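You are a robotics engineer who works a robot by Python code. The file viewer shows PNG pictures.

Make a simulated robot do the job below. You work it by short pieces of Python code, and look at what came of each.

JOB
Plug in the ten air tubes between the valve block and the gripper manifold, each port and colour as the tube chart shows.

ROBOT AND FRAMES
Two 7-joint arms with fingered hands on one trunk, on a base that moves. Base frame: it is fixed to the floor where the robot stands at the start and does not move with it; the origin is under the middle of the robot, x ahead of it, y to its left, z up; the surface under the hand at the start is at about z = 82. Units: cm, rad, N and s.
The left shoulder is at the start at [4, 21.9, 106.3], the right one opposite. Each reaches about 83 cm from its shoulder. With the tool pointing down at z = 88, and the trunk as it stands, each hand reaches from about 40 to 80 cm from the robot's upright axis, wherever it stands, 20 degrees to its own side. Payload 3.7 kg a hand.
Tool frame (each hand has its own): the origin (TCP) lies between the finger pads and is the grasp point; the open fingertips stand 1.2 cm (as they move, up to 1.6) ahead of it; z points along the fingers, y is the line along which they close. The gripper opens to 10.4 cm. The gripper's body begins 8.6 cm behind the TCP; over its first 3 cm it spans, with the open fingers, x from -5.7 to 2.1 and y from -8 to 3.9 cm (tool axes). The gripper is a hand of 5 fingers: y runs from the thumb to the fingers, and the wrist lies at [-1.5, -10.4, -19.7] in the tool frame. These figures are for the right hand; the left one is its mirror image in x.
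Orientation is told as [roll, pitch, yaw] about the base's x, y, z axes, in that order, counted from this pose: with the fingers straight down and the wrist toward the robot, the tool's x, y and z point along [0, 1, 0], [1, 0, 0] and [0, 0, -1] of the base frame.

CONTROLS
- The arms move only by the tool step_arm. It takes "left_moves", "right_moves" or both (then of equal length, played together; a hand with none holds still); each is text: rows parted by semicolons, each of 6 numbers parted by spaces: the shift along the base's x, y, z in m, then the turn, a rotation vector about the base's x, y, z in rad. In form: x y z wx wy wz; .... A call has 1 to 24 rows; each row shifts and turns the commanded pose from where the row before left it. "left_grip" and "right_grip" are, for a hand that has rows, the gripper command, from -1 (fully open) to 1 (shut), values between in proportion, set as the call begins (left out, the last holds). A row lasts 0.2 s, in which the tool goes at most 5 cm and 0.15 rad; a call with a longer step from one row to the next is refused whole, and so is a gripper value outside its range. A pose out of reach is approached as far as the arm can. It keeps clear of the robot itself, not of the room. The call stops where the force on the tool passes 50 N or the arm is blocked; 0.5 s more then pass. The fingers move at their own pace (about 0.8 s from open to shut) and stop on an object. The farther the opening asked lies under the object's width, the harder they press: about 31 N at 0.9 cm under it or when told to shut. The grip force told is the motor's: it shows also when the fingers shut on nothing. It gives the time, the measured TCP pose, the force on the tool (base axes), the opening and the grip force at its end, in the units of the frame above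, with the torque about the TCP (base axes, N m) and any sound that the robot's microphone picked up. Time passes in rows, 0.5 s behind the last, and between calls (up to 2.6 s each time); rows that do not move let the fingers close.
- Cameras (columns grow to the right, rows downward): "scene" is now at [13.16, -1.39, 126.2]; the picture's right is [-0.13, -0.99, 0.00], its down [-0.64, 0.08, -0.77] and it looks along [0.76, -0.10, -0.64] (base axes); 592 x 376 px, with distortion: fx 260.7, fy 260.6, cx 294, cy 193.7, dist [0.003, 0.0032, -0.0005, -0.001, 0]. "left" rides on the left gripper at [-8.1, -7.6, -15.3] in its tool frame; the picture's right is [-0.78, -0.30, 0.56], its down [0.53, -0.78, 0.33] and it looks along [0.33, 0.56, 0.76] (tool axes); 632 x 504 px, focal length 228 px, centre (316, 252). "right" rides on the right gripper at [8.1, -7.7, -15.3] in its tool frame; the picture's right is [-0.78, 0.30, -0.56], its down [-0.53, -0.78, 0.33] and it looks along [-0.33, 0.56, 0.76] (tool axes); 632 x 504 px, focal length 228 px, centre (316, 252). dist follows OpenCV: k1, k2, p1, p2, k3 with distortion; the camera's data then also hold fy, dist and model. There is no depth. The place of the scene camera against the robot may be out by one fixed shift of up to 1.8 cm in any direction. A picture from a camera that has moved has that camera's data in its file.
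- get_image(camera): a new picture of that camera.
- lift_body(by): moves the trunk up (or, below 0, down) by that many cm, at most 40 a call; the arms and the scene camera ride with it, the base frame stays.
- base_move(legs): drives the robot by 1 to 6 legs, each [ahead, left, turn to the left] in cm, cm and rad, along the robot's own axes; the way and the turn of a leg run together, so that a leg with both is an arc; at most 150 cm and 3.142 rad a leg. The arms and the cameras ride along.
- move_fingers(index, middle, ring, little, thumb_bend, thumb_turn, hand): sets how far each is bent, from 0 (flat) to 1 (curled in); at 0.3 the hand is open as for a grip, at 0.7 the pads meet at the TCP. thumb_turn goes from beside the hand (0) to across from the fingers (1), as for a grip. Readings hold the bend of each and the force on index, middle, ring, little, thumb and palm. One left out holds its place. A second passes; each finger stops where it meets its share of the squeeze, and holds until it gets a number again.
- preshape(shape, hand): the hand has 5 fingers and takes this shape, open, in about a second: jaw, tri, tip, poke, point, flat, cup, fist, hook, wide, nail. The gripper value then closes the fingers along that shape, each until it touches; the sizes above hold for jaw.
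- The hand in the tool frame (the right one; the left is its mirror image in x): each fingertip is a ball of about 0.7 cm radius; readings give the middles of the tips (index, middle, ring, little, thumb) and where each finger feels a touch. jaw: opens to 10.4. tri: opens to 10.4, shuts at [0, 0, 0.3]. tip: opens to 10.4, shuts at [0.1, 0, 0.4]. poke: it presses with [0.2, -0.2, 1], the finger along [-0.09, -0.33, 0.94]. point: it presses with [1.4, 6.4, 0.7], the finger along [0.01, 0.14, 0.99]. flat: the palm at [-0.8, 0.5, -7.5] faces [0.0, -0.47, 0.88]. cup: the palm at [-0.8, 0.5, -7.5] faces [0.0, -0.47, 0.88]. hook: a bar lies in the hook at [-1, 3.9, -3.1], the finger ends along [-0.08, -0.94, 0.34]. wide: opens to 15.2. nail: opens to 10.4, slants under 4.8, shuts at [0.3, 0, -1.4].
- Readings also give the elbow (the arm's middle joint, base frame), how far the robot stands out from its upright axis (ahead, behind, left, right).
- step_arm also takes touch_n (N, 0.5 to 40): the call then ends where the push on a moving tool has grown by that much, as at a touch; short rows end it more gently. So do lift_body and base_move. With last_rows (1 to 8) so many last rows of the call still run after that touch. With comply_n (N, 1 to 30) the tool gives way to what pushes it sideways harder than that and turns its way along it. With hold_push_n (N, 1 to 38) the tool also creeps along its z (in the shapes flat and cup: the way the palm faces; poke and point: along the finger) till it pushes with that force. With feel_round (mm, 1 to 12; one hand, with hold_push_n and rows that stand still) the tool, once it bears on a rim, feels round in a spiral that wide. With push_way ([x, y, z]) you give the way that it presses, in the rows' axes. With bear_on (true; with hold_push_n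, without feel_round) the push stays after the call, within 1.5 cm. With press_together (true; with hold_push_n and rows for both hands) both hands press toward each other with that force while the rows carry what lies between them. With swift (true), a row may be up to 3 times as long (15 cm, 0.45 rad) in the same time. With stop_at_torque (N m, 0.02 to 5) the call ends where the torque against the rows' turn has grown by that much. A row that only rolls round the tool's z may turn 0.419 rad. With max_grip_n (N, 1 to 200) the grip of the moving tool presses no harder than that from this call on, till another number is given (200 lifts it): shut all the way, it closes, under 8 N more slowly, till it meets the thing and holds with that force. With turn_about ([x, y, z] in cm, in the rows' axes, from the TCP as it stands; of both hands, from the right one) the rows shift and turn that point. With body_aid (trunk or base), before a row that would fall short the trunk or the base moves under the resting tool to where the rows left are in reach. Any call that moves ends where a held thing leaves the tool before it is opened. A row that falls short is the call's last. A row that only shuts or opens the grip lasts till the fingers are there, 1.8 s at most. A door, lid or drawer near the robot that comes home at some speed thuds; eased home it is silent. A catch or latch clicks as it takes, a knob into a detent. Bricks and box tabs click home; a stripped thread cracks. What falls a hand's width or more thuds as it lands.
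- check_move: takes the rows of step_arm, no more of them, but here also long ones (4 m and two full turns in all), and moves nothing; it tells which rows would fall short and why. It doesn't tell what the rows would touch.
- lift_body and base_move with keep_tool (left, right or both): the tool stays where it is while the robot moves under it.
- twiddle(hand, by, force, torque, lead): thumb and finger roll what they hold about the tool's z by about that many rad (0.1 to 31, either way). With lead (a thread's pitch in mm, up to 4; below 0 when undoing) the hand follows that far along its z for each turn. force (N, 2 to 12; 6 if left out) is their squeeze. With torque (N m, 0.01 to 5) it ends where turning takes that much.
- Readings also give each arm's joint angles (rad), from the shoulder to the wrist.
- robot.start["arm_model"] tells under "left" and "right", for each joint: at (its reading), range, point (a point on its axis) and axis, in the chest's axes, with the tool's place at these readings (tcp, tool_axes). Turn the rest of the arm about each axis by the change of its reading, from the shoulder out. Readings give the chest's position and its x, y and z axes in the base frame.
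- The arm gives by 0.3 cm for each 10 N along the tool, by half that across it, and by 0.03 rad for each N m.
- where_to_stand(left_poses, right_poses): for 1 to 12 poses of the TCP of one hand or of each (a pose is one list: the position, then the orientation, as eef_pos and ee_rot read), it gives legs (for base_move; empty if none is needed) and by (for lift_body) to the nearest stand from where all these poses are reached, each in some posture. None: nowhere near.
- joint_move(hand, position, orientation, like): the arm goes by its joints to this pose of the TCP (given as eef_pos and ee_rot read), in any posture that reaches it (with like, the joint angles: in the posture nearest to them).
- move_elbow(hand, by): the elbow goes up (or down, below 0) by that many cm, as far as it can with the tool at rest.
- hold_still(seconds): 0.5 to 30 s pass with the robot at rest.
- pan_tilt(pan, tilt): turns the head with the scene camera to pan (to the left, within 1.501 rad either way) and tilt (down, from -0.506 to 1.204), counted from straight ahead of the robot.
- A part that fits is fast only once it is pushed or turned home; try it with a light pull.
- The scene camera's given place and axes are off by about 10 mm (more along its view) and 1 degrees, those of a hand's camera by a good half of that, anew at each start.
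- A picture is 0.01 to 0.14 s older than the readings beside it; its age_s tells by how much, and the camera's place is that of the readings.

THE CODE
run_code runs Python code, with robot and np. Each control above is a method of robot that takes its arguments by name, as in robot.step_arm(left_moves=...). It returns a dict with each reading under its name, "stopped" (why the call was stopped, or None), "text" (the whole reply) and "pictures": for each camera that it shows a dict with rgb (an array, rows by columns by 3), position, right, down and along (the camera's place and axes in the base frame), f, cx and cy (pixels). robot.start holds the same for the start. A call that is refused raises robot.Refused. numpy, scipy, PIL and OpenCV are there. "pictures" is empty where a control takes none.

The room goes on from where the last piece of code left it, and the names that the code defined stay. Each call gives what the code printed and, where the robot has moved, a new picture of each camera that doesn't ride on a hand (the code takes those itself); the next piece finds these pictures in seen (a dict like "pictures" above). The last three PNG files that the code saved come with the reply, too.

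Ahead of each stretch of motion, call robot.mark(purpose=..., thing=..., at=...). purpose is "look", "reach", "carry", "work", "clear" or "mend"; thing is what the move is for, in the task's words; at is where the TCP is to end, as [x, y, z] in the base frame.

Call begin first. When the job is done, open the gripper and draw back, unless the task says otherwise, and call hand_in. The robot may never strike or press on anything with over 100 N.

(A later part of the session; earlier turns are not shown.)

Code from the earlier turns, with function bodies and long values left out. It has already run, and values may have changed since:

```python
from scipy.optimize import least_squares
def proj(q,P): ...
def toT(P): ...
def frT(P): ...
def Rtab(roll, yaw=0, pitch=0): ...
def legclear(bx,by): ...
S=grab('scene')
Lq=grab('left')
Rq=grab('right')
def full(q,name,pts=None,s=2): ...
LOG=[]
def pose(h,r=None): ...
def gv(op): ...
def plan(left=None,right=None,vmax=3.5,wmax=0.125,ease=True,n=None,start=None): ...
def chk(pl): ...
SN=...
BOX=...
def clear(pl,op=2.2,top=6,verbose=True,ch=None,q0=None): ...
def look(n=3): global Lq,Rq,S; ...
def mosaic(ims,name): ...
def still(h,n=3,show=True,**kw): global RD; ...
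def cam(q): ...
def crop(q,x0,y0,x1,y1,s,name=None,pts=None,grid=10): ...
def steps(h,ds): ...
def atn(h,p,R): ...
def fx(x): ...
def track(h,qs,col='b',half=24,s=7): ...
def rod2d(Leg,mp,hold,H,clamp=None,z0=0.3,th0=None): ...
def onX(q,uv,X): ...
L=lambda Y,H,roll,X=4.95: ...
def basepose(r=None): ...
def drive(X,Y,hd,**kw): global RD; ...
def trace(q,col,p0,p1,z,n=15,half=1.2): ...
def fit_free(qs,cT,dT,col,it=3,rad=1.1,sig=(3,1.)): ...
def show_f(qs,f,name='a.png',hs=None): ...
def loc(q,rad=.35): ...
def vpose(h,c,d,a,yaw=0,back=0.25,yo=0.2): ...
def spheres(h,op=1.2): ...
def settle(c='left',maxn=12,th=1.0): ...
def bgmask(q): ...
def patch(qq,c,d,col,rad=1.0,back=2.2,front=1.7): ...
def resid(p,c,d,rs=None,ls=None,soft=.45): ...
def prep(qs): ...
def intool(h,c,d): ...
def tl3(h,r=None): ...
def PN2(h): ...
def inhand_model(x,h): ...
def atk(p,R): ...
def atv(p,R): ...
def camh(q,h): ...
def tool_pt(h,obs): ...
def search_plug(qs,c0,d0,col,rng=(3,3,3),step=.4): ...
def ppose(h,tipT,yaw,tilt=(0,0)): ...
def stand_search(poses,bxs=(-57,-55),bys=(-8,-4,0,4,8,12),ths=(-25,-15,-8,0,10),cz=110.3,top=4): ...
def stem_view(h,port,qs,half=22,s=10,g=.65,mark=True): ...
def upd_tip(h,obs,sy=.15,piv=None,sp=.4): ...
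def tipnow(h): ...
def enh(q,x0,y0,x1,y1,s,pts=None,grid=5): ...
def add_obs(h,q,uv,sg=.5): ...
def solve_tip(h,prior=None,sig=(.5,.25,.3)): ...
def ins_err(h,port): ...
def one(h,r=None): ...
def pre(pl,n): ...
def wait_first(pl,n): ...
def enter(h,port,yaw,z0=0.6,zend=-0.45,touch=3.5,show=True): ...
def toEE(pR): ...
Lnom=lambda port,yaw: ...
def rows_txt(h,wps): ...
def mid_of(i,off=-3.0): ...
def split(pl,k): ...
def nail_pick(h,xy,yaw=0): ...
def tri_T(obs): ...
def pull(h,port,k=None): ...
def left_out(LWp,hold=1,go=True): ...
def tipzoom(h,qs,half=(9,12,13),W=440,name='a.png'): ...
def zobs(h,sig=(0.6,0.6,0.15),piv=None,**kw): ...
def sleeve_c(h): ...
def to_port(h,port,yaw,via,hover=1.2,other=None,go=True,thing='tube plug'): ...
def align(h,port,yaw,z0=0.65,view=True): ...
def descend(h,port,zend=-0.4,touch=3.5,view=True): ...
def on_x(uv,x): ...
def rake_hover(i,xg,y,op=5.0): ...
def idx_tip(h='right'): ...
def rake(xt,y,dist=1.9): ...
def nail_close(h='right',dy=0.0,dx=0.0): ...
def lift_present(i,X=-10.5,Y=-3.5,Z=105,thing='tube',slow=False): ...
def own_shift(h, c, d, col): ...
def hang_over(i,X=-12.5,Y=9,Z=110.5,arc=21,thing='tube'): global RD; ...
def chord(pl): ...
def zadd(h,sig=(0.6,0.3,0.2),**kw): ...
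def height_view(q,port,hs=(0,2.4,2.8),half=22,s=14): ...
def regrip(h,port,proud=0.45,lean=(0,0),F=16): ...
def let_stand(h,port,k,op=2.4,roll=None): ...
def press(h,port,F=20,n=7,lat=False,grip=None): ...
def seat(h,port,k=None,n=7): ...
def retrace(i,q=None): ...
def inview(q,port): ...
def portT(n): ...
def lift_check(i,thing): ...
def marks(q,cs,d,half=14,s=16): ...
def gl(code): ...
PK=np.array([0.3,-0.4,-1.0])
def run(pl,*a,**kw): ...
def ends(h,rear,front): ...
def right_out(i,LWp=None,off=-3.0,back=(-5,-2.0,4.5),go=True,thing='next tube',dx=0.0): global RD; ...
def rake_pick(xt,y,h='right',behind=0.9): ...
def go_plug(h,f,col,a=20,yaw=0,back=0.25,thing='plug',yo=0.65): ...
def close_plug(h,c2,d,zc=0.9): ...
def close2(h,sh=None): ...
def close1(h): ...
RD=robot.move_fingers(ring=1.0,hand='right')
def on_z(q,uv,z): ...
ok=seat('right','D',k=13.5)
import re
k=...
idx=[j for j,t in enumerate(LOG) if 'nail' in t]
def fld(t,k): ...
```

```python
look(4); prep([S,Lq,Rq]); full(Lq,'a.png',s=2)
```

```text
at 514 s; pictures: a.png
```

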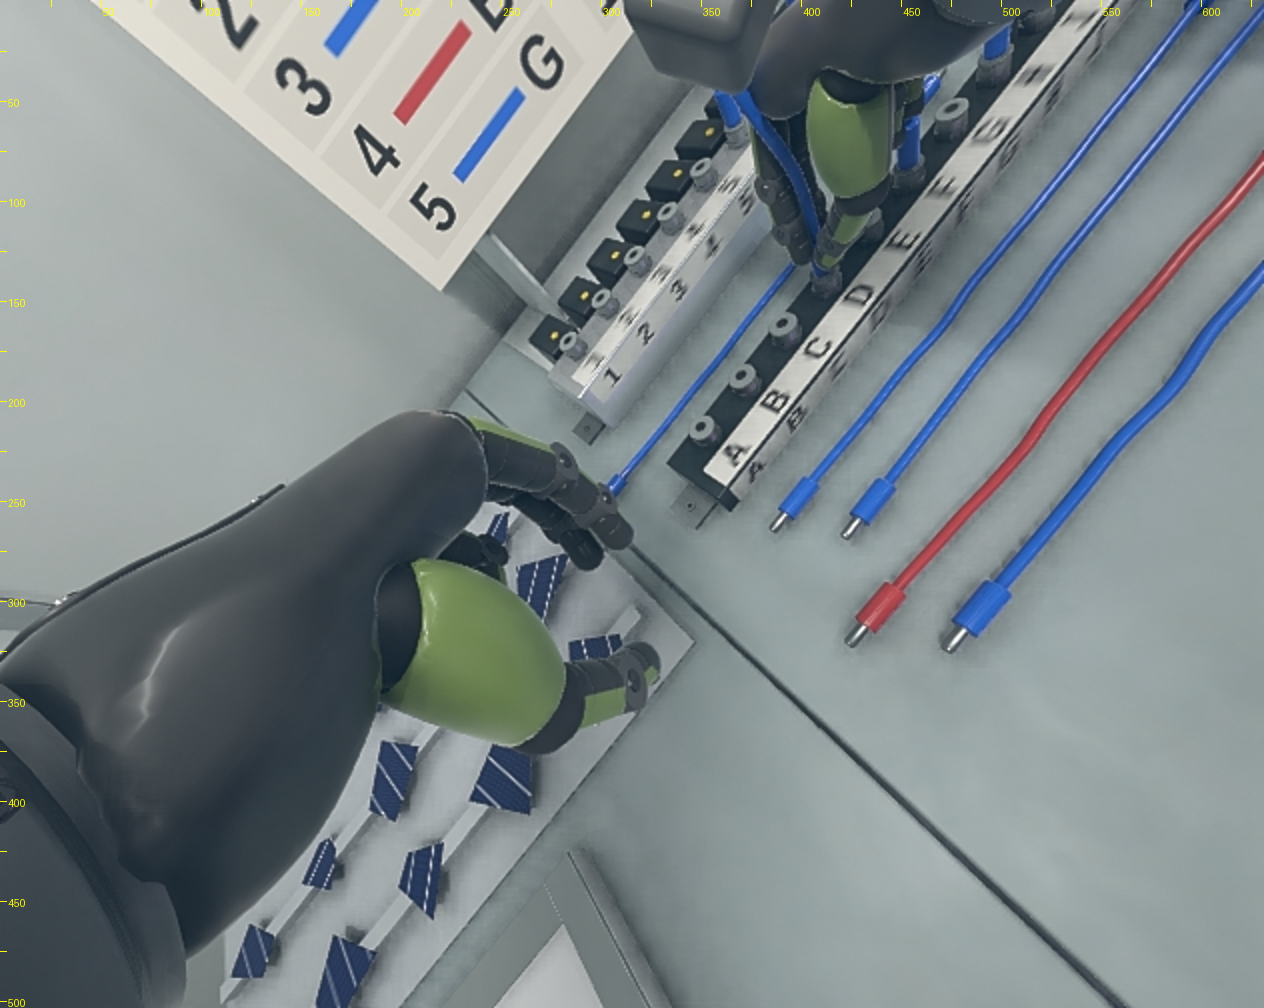

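```python
def onz(q,uv,z):
    o=least_squares(lambda x: proj(cam(q),frT([x[0],x[1],z]))[0]-np.array(uv),[0,15.]); return np.round(o.x,2)
crop(Lq,260,150,400,290,8,'a.png')
crop(S,125,140,215,230,10,'b.png')
print(trace(Lq,'b',[5,22.5],[5,8],82.33,n=10))
for nm,uv,z in [('sleeve rear',(309.5,239.5),82.58),('man corner back',(333.5,231),84.4),('valve corner foot',(303,213),82.03),('tray corner',(347,320.5),82.3)]:
    print(nm,onz(Lq,uv,z))
print(SN)
```

```text
[[ 5.49 22.5 ]
 [ 5.42 20.89]
 [ 5.35 19.28]
 [ 5.32 17.67]
 [ 5.34 16.06]
 [ 5.31 14.44]
 [ 5.22 12.83]
 [ 5.21 11.22]
 [ 5.28  9.61]
 [ 5.28  8.  ]]
sleeve rear [ 5.35 23.82]
man corner back [ 1.31 20.88]
valve corner foot [10.59 21.1 ]
tray corner [-7.04 28.5 ]
['itip', 'idip', 'ipip', 'iprox', 'imcp', 'ttip', 'tip2', 'tmp', 'tb1', 'tb2', 'mdip', 'mpip', 'rdip', 'rpip', 'ldip', 'lpip', 'rmcp', 'lmcp', 'palm', 'palm2', 'base', 'flange', 'wrist', 'cam', 'fa1', 'fa2', 'fa3', 'elbow']
at 514 s; pictures: a.png, b.png
```

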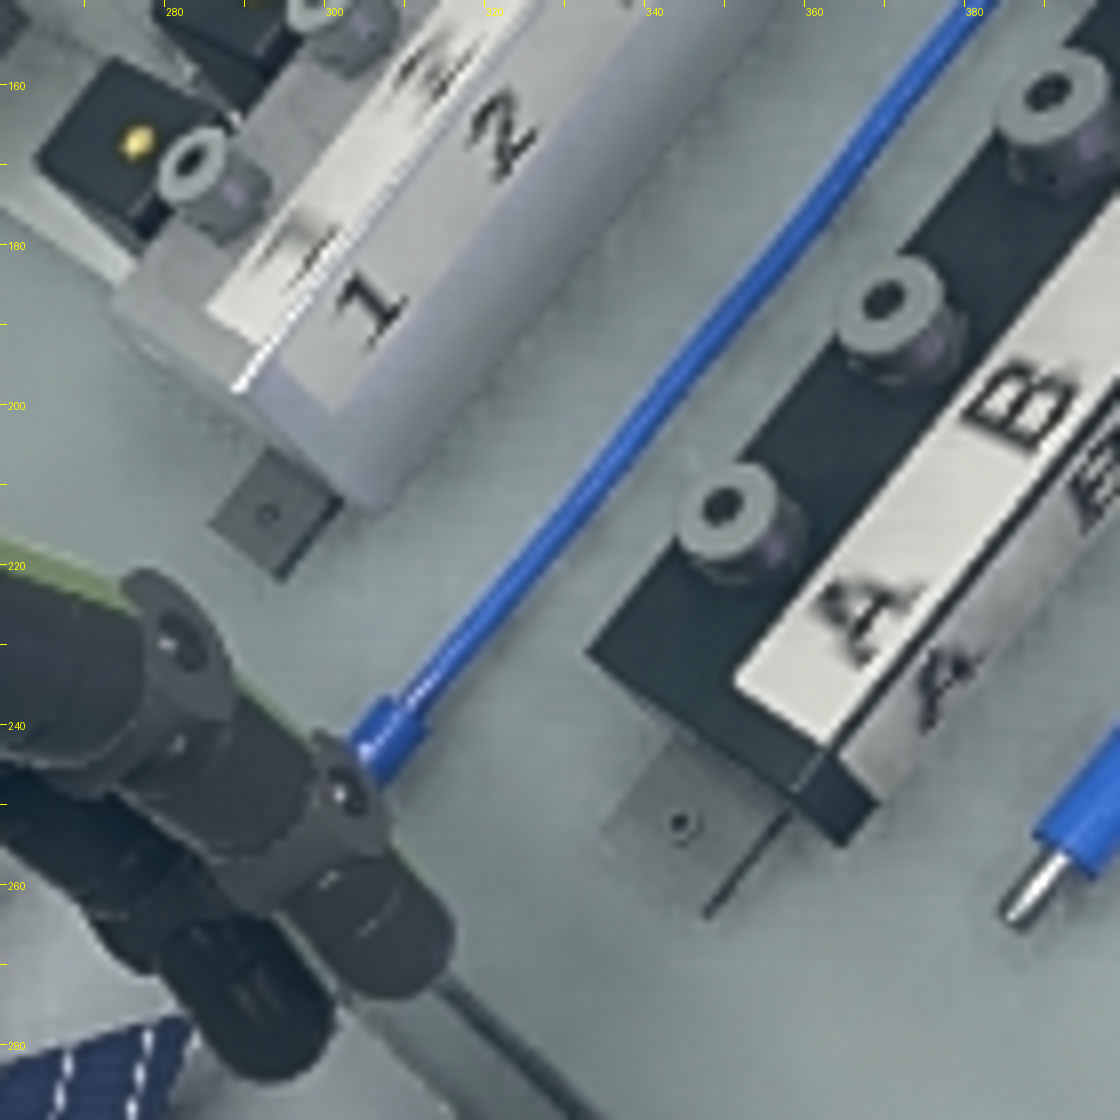

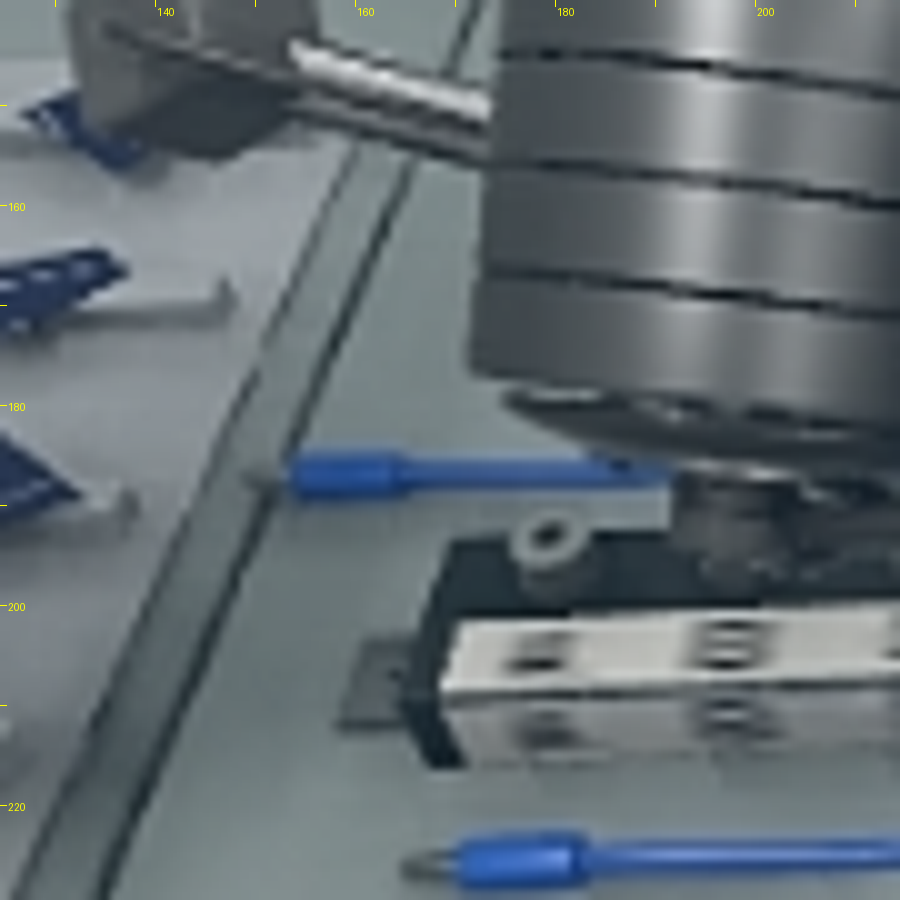

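```python
poses=[('left',atn('left',[5.45,22.8,82.7],Rtab(0,0))),
('left',atn('left',[5.4,32,88],Rtab(0,0))),
('left',atn('left',[5.4,30,97],Rtab(-15,0))),
('left',atn('left',[4,40,106],Rtab(-20,0))),
('right',atn('right',[5.3,13,85],Rtab(0,10))),
('right',atn('right',[4,21,106],Rtab(15,15))),
('right',atn('right',[-11,4,105],Rtab(5,0,10))),
('left',(np.array([-12,19,94.5]),Rtab(13,-5))),
('left',(np.array([-13,16,110.5]),Rtab(0,0))),
('right',atk([-12.7,0.4,104.3],Rtab(45))),
('right',(np.array([-12,0,90.5]),Rtab(10,-3))),
('left',ppose('left',portT(5)+[0,0,-1],-30)),
('right',ppose('right',portT('G')+[0,0,-1],-18)),
]
o=stand_search(poses,bxs=(-56,-54.5),bys=(2,5,7,10,13),ths=(-10,-5,0,5),top=8)
print(basepose(), RD['chest position'])
```

```text
(0.3, -56, 10, -5, [(0.82, 1.56, 0.0), (0.85, 1.63, 0.0), (0.89, 1.62, 0.0), (0.79, 1.47, 0.0), (0.42, 1.12, 0.0), (0.32, 0.93, 0.0), (0.64, 1.84, 0.0), (0.3, 2.22, 0.0), (0.47, 2.03, 0.0), (0.32, 2.2, 0.0), (0.33, 2.18, 0.0), (0.57, 0.85, 0.0), (0.49, 1.84, 0.0)])
   (0.25, -56, 10, 0, [(0.84, 1.46, 0.0), (0.86, 1.53, 0.0), (0.9, 1.52, 0.0), (0.8, 1.39, 0.0), (0.55, 1.24, 0.0), (0.46, 1.07, 0.0), (0.6, 1.91, 0.0), (0.37, 2.14, 0.0), (0.51, 1.96, 0.0), (0.25, 2.27, 0.0), (0.26, 2.25, 0.0), (0.39, 0.65, 0.0), (0.46, 1.92, 0.0)])
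   (0.25, -56, 5, 0, [(0.89, 1.49, 0.0), (0.91, 1.51, 0.0), (0.92, 1.49, 0.0), (0.78, 1.28, 0.0), (0.4, 1.09, 0.0), (0.29, 0.88, 0.0), (0.62, 1.83, 0.0), (0.29, 2.22, 0.0), (0.49, 2.03, 0.0), (0.25, 2.27, 0.0), (0.32, 2.19, 0.0), (0.54, 0.79, 0.0), (0.5, 1.88, 0.0)])
   (0.24, -56, 7, 0, [(0.87, 1.48, 0.0), (0.89, 1.52, 0.0), (0.91, 1.5, 0.0), (0.79, 1.33, 0.0), (0.46, 1.15, 0.0), (0.36, 0.97, 0.0), (0.61, 1.87, 0.0), (0.32, 2.19, 0.0), (0.51, 2.0, 0.0), (0.24, 2.27, 0.0), (0.29, 2.22, 0.0), (0.49, 0.74, 0.0), (0.49, 1.9, 0.0)])
   (0.21, -54.5, 2, 0, [(0.91, 1.57, 0.0), (0.94, 1.56, 0.0), (0.93, 1.52, 0.0), (0.76, 1.28, 0.0), (0.33, 1.07, 0.0), (0.21, 0.85, 0.0), (0.62, 1.82, 0.0), (0.21, 2.31, 0.0), (0.41, 2.1, 0.0), (0.21, 2.3, 0.0), (0.32, 2.19, 0.0), (0.67, 0.98, 0.0), (0.53, 1.89, 0.0)])
   (0.21, -56, 7, -5, [(0.86, 1.58, 0.0), (0.89, 1.61, 0.0), (0.91, 1.59, 0.0), (0.78, 1.41, 0.0), (0.33, 1.02, 0.0), (0.21, 0.81, 0.0), (0.64, 1.79, 0.0), (0.25, 2.26, 0.0), (0.44, 2.07, 0.0), (0.31, 2.2, 0.0), (0.37, 2.15, 0.0), (0.66, 0.93, 0.0), (0.51, 1.82, 0.0)])
   (0.2, -54.5, 7, -5, [(0.84, 1.65, 0.0), (0.83, 1.68, 0.0), (0.85, 1.66, 0.0), (0.78, 1.49, 0.0), (0.36, 1.12, 0.0), (0.26, 0.93, 0.0), (0.64, 1.85, 0.0), (0.2, 2.32, 0.0), (0.4, 2.11, 0.0), (0.26, 2.25, 0.0), (0.31, 2.2, 0.0), (0.71, 1.04, 0.0), (0.5, 1.88, 0.0)])
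   (0.19, -54.5, 7, 0, [(0.85, 1.56, 0.0), (0.88, 1.6, 0.0), (0.91, 1.58, 0.0), (0.79, 1.4, 0.0), (0.48, 1.24, 0.0), (0.39, 1.06, 0.0), (0.59, 1.92, 0.0), (0.27, 2.24, 0.0), (0.46, 2.05, 0.0), (0.19, 2.33, 0.0), (0.24, 2.27, 0.0), (0.55, 0.89, 0.0), (0.48, 1.96, 0.0)])
(np.float64(-54.481703645743075), np.float64(-2.8283579605296354), np.float64(-9.996603360951148)) [15.1, -3.09, 110.0]
at 514 s; pictures: none, as the robot has not moved
```

```python
poses2=[('left',ppose('left',portT(n)+[0,0,-1],-30)) for n in (5,4,1)]+[('right',ppose('right',portT(m)+[0,0,-1],y)) for m,y in (('G',-18),('E',-15),('B',-5),('A',0))]+[('right',atn('right',[x,0,82.7],Rtab(0))) for x in (-19,-9)]+[poses[k] for k in (4,5,7,9,10)]
o=stand_search(poses2,bxs=(-56,-55),bys=(7,9,11),ths=(-7,-4,0),top=6)
print(legclear(-55,10),legclear(-56,11))
```

```text
(0.22, -56, 9, -7, [(0.67, 0.95, 0.0), (0.77, 1.03, 0.0), (1.03, 1.12, 0.0), (0.5, 1.8, 0.0), (0.56, 1.71, 0.0), (0.41, 1.5, 0.0), (0.33, 1.4, 0.0), (0.22, 2.29, 0.0), (0.49, 1.94, 0.0), (0.34, 1.03, 0.0), (0.23, 0.83, 0.0), (0.25, 2.26, 0.0), (0.34, 2.17, 0.0), (0.37, 2.14, 0.0)])
   (0.22, -56, 7, -4, [(0.62, 0.89, 0.0), (0.73, 0.97, 0.0), (0.97, 1.04, 0.0), (0.5, 1.83, 0.0), (0.56, 1.73, 0.0), (0.41, 1.5, 0.0), (0.33, 1.4, 0.0), (0.22, 2.3, 0.0), (0.49, 1.96, 0.0), (0.35, 1.05, 0.0), (0.24, 0.85, 0.0), (0.26, 2.25, 0.0), (0.3, 2.21, 0.0), (0.35, 2.16, 0.0)])
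   (0.19, -55, 7, -4, [(0.66, 0.98, 0.0), (0.76, 1.04, 0.0), (1.0, 1.11, 0.0), (0.5, 1.87, 0.0), (0.56, 1.77, 0.0), (0.42, 1.54, 0.0), (0.33, 1.44, 0.0), (0.19, 2.33, 0.0), (0.48, 1.99, 0.0), (0.37, 1.11, 0.0), (0.27, 0.92, 0.0), (0.23, 2.28, 0.0), (0.26, 2.25, 0.0), (0.32, 2.2, 0.0)])
   (0.19, -55, 7, -7, [(0.75, 1.06, 0.0), (0.85, 1.13, 0.0), (1.1, 1.19, 0.0), (0.51, 1.82, 0.0), (0.57, 1.72, 0.0), (0.36, 1.49, 0.0), (0.27, 1.39, 0.0), (0.22, 2.29, 0.0), (0.5, 1.95, 0.0), (0.3, 1.04, 0.0), (0.19, 0.83, 0.0), (0.19, 2.33, 0.0), (0.31, 2.21, 0.0), (0.36, 2.15, 0.0)])
   (0.18, -56, 9, -4, [(0.57, 0.85, 0.0), (0.68, 0.94, 0.0), (0.93, 1.04, 0.0), (0.49, 1.85, 0.0), (0.54, 1.76, 0.0), (0.47, 1.55, 0.0), (0.39, 1.46, 0.0), (0.18, 2.33, 0.0), (0.47, 1.98, 0.0), (0.42, 1.11, 0.0), (0.31, 0.93, 0.0), (0.29, 2.22, 0.0), (0.3, 2.21, 0.0), (0.33, 2.19, 0.0)])
   (0.17, -56, 7, 0, [(0.49, 0.74, 0.0), (0.59, 0.83, 0.0), (0.83, 0.92, 0.0), (0.49, 1.9, 0.0), (0.55, 1.8, 0.0), (0.49, 1.57, 0.0), (0.41, 1.47, 0.0), (0.17, 2.35, 0.0), (0.47, 2.02, 0.0), (0.46, 1.15, 0.0), (0.36, 0.97, 0.0), (0.32, 2.19, 0.0), (0.24, 2.27, 0.0), (0.29, 2.22, 0.0)])
28.848743473503312 29.34706118165838
at 514 s; pictures: none, as the robot has not moved
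```

```python
p0,R0_=pose('right')
RWT=(np.array([-11,1.5,95.5]),Rtab(3,-3))
pl=plan(right=[(p0+[0,0,2.2],R0_),(p0+[-5,-2,4.8],Rtab(3,-11)),RWT]); o=clear(pl,op=4,top=3); print(chk(pl))
robot.mark(purpose='clear',thing='plug seated in manifold port D',at=list(frT(RWT[0])))
r=run(wait_first(pl,2),right_grip=gv(3.2),show=False); one('right',r)
look(3); prep([S,Lq,Rq])
mosaic([height_view(Lq,'D',s=10),height_view(Rq,'D',s=10),height_view(Rq,6,s=10)],'a.png'); full(S,'b.png',s=2)
```

```text
rows 6 [((1.6, 'itip', 0), ('r', 'mports')), ((2.0, 'ttip', 0), ('r', 'man')), ((5.6, 'tip2', 0), ('r', 'table'))] LR (7.2, 'imcp/cam', 0) {'left': array([0.  , 0.44]), 'right': array([0.  , 0.18])}
(6, 'every row is in reach')
t516.4 right p [-10.97   1.51  95.91] F [0.2, 0.3, -0.7] mean None ff [0.1, 0.0, 0.0, 0.0, 0.0, 0.1] stop  {}
at 516 s; pictures: scene, a.png, b.png
```

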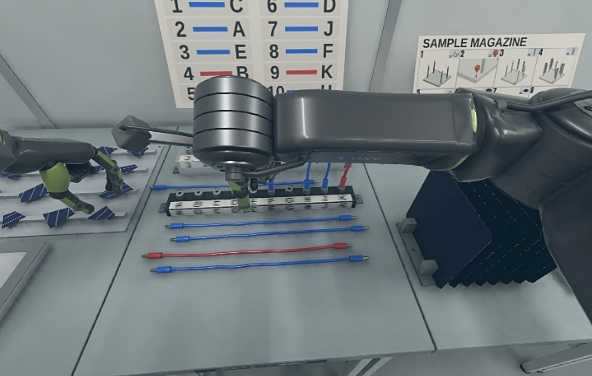

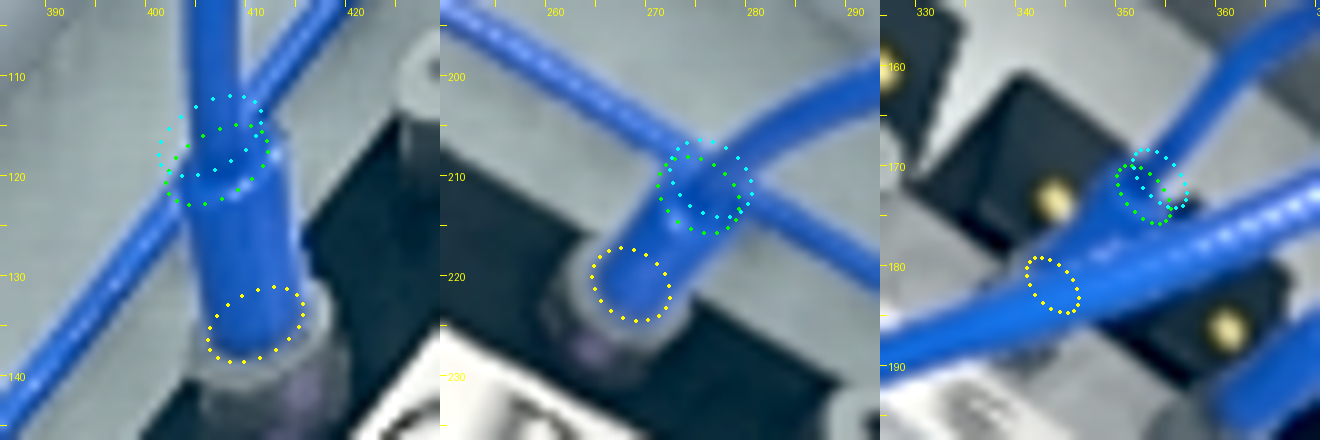

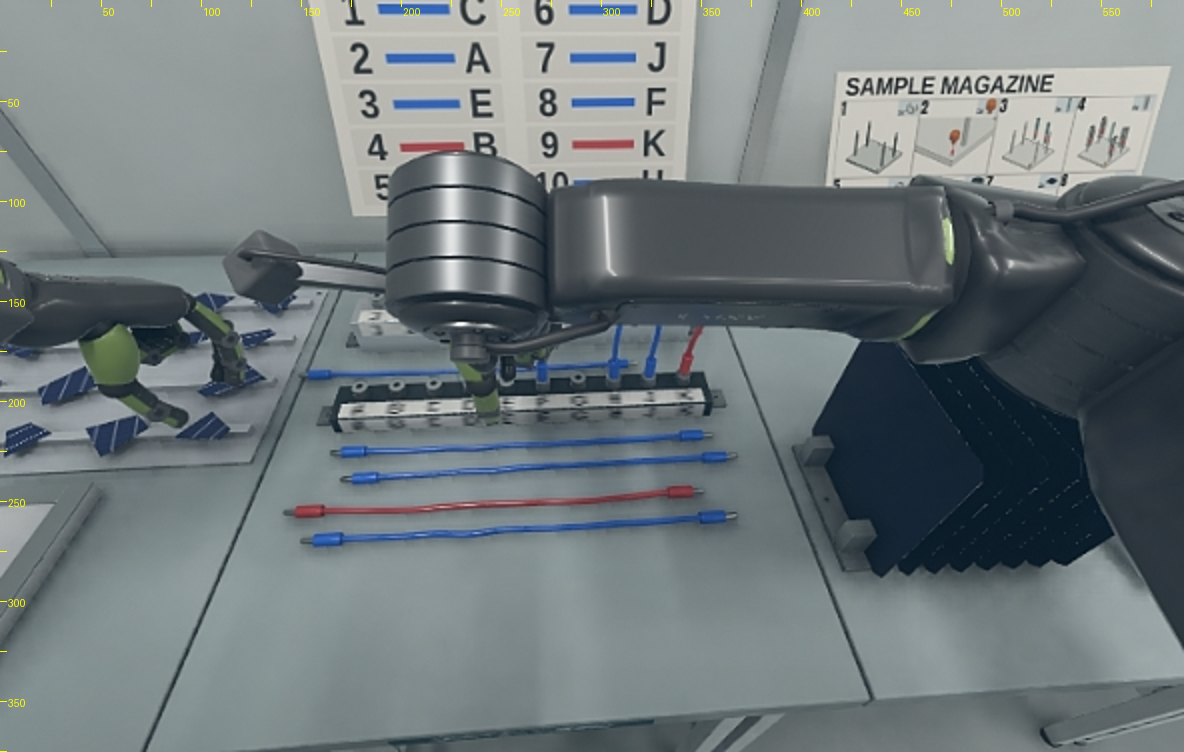

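```python
robot.mark(purpose='reach',thing='blue tube between the blocks',at=list(frT(atn('left',[5.45,22.8,82.7],Rtab(0))[0])))
r=drive(-55.9,9.3,-5.5,keep_tool='both')
print(pose('left')[0],pose('right')[0],RD['left_joint angles'],RD['right_joint angles'],toT(RD['left_elbow']),toT(RD['right_elbow']),RD['chest position'])
look(3); prep([S,Lq,Rq])
for q in (S,Lq,Rq): print(q['cam'],len(q['obs']),q['e'])
full(S,'a.png',s=2)
```

```text
base [-56.5   9.4  -4.9] None t 519.4
[-8.15 27.43 93.75] [-11.01   1.7   95.89] [1.543, 1.164, -1.421, 2.1, 1.279, -1.126, 0.698] [1.627, 0.511, -1.443, 2.046, -2.1, 1.581, -1.662] [-33.73  57.71 110.18] [-27.11 -29.19 111.92] [11.96, 8.71, 110.09]
scene 14 [ 0.01  0.01 -0.02 -0.    0.    0.  ]
left 18 [ 0.03  0.   -0.04 -0.   -0.    0.  ]
right 16 [-0.05 -0.    0.   -0.   -0.    0.  ]
at 519 s; pictures: scene, a.png
```

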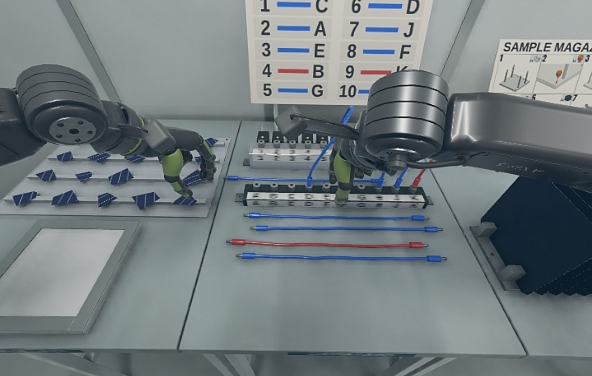

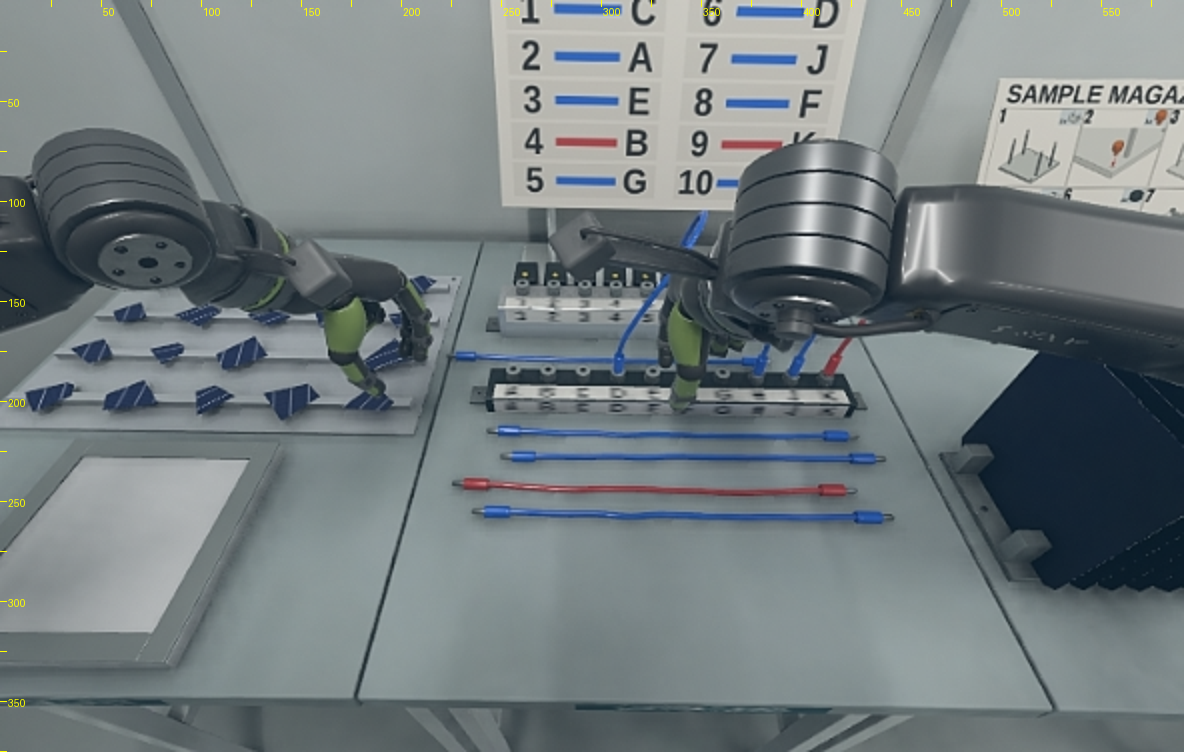

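```python
RD=robot.preshape(shape='nail',hand='left')
HOV=atn('left',[5.42,22.8,85.0],Rtab(0,2))
pl=plan(left=[(np.array([1.5,24.3,90.5]),Rtab(-1,-6)),HOV],vmax=3.0); o=clear(pl,op=1.6,top=4); print(chk(pl))
r=run(pl,left_grip=gv(1.6),show=False,hold=1); one('left',r); print(r['left_opening'],tl3('left'))
look(3); prep([S,Lq,Rq])
print(trace(Lq,'b',[5.4,23],[5.4,17],82.33,n=7), Lq['e'], len(Lq['obs']))
full(Lq,'a.png',s=2); crop(S,200,130,290,210,10,'b.png')
```

```text
rows 8 [((1.0, 'ipip', 8), ('l', 'valve')), ((1.1, 'tip2', 8), ('l', 'man')), ((2.2, 'tip2', 8), ('l', 'table')), ((3.0, 'tip2', 8), ('l', 'mports'))] LR (8.4, 'cam/cam', 3) {'left': array([0.  , 0.42]), 'right': array([0.  , 0.48])}
(8, 'every row is in reach')
t523.9 left p [ 5.38 23.   83.74] F [0.1, -0.3, 0.6] mean None ff [0.1, 0.0, 0.0, 0.0, 0.0, 0.0] stop  {}
1.67 t523.9 gf 0.0 ff [0.1, 0.0, 0.0, 0.0, 0.0, 0.0] tips [[-0.28, 1.5, -1.4], [0.83, -0.38, -4.7], [-0.18, -1.53, -1.57]] touch []
[[ 5.44 23.  ]
 [ 5.43 22.  ]
 [ 5.41 21.  ]
 [ 5.39 20.  ]
 [ 5.38 19.  ]
 [ 5.37 18.  ]
 [ 5.35 17.  ]] [ 0.09 -0.07 -0.02  0.    0.    0.  ] 10
at 524 s; pictures: scene, a.png, b.png
```

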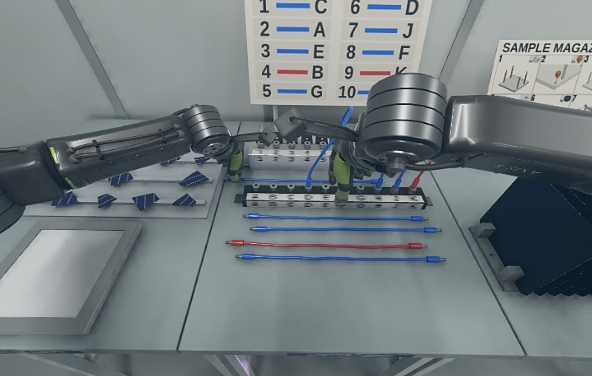

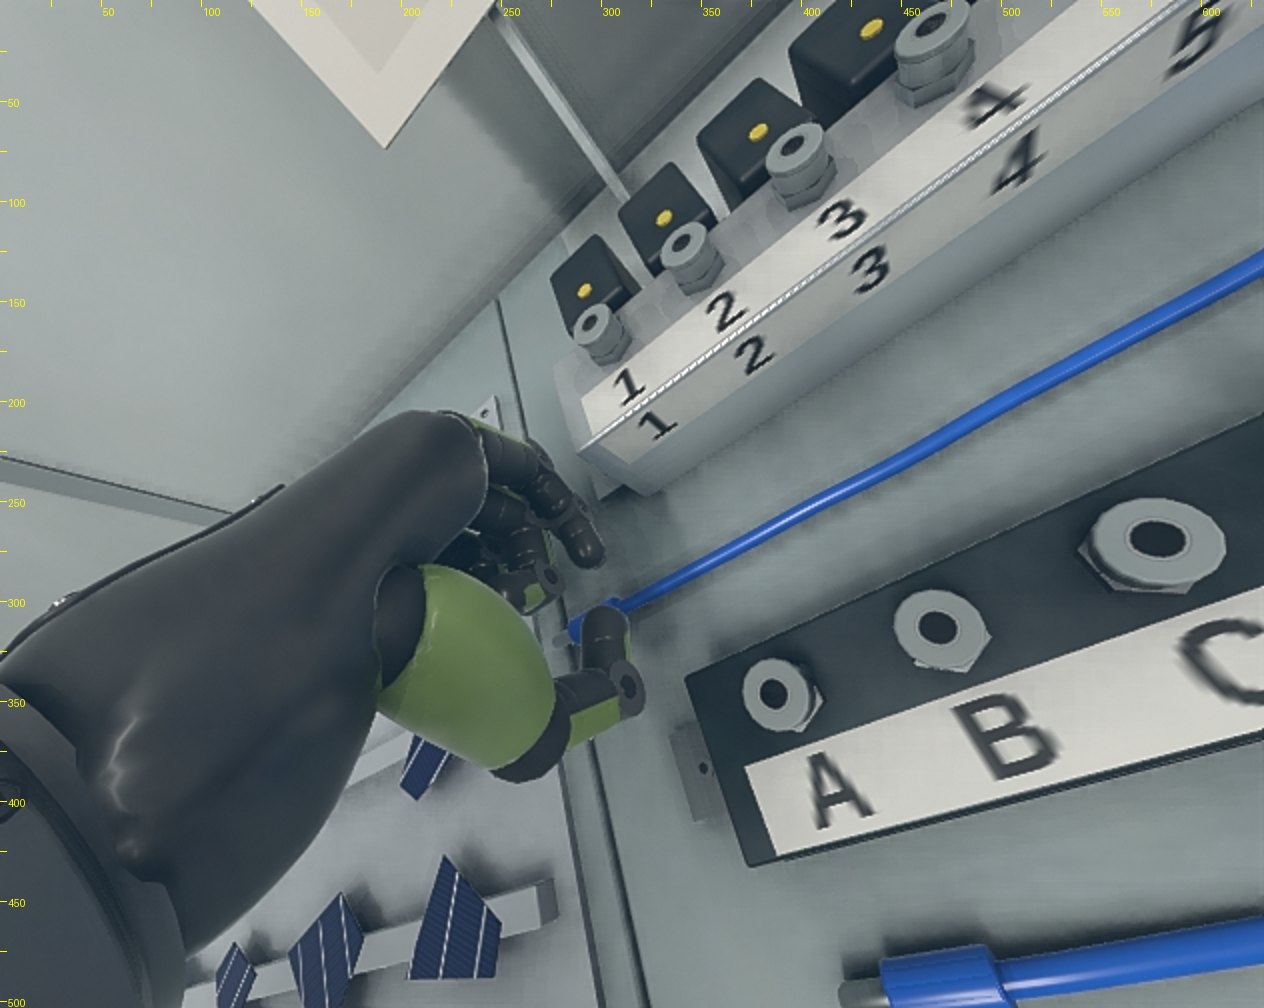

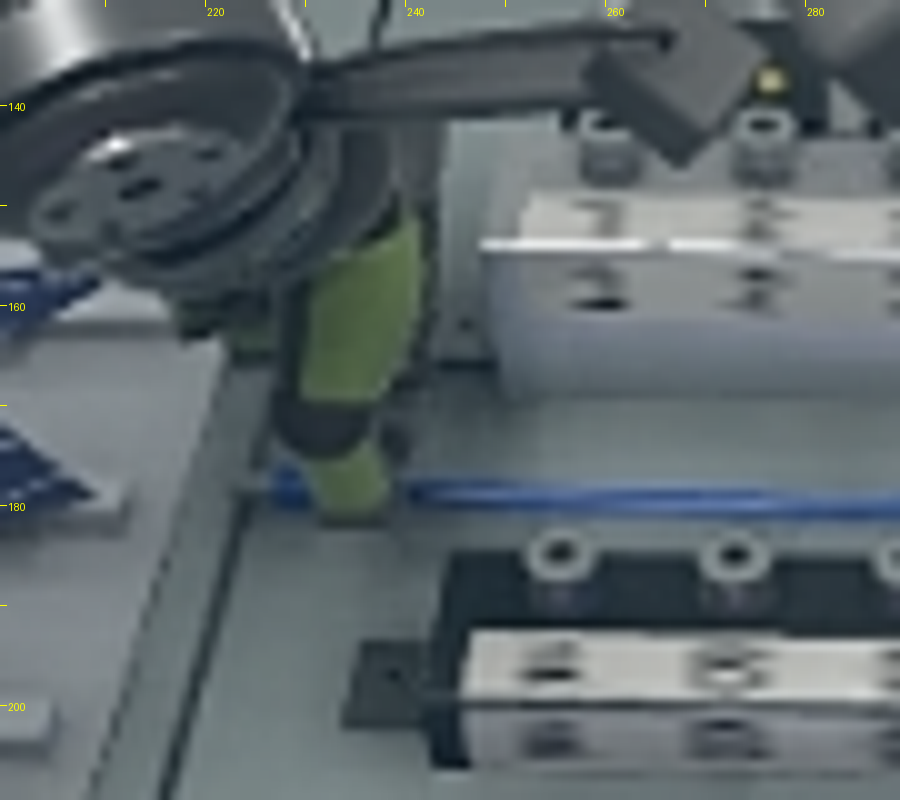

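```python
print('sleeve rear',onz(Lq,(312,302),82.58))
h='left'; a=atn(h,[5.42,22.75,83.7],Rtab(0,2)); p,_=pose(h); e=a[0]-p; print(e)
pl=steps(h,[[e[0]/2,e[1]/2,-0.7],[e[0]/2,e[1]/2,-0.7],[0,0,-0.35],[0,0,-0.35],[0,0,-0.3],[0,0,-0.25],[0,0,-0.2]])
r=run(pl,show=False,touch_n=2); one(h,r)
if pose(h)[0][2]<81.75:
    r=still(h,4,show=False,max_grip_n=7,hold_push_n=2,push_way=[0,0,-1],left_grip=1); one(h,r); print(tl3(h),r['left_opening'])
look(3); prep([S,Lq,Rq]); crop(Lq,250,240,370,350,8,'a.png')
```

```text
sleeve rear [ 5.42 23.26]
[ 0.04  0.   -1.4 ]
t526.1 left p [ 5.52 23.15 81.38] F [0.1, -0.2, 1.6] mean None ff [1.6, 0.1, 0.1, 0.0, 0.3, 0.1] stop stopped in row 7 (left hand): the force on the tool changed  {}
t527.4 left p [ 5.32 23.05 81.48] F [0.4, -0.6, 0.8] mean [0.74, 0.28, 2.03] ff [0.7, 0.0, 0.0, 0.0, 0.0, 0.1] stop  {}
t527.4 gf 6.6 ff [0.7, 0.0, 0.0, 0.0, 0.0, 0.1] tips [[-0.43, 0.31, -1.27], [0.83, -0.38, -4.7], [-0.3, -1.45, -1.44]] touch [[-0.68, 0.67, -0.63]] 0.22
at 528 s; pictures: scene, a.png
```

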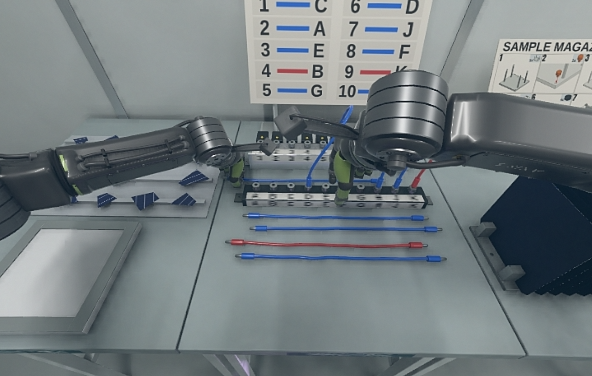

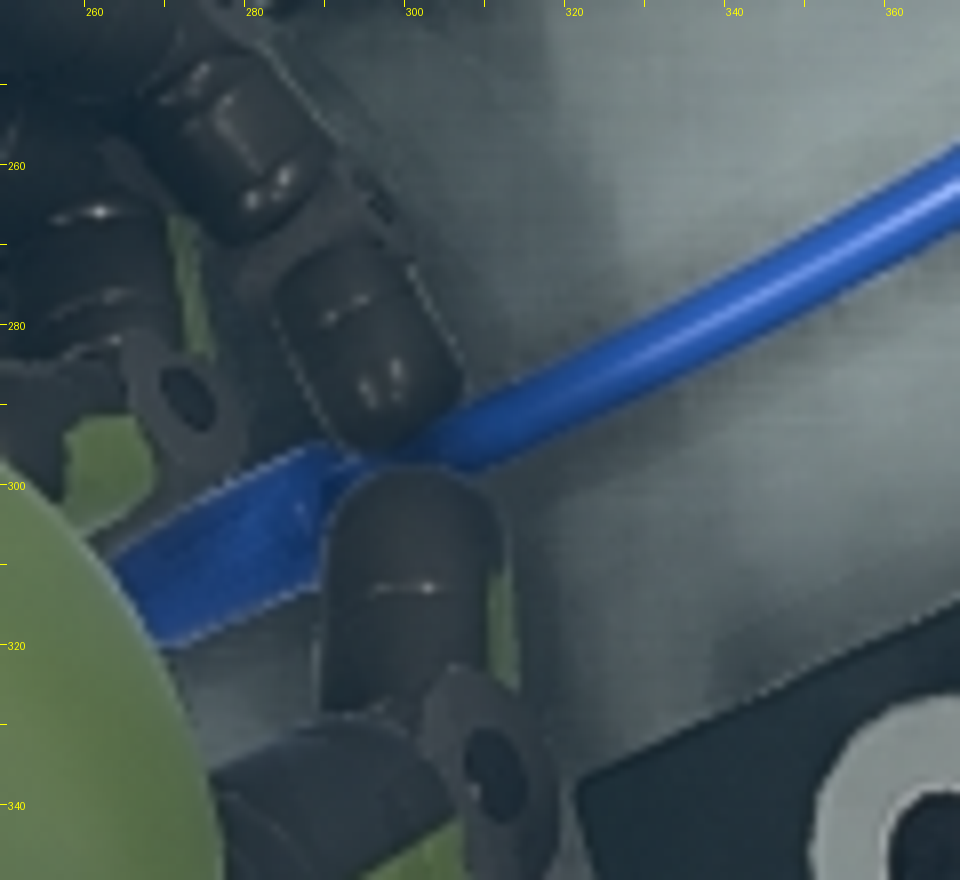

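```python
robot.mark(purpose='carry',thing='blue tube, drawn out from between the blocks',at=list(frT([5.4,31,97])))
r=run(steps('left',[[0,0,0.6],[0,0.1,0.8],[0,0.3,1.1],[0,0.5,1.3]]),show=False); one('left',r); print(tl3('left'),r['left_opening'])
look(3); prep([S,Lq,Rq]); mosaic([crop(Lq,250,240,370,350,6),crop(S,200,135,280,205,8)],'a.png'); full(Rq,'b.png',s=2)
```

```text
t529.8 left p [ 5.37 23.83 85.18] F [-0.1, 0.3, 0.0] mean None ff [0.0, 0.1, 0.0, 0.0, 0.0, 0.0] stop  {}
t529.8 gf 6.6 ff [0.0, 0.1, 0.0, 0.0, 0.0, 0.0] tips [[-0.41, 0.42, -1.42], [0.92, -0.16, -5.94], [-0.26, -1.23, -1.58]] touch [] 0.01
at 530 s; pictures: scene, a.png, b.png
```

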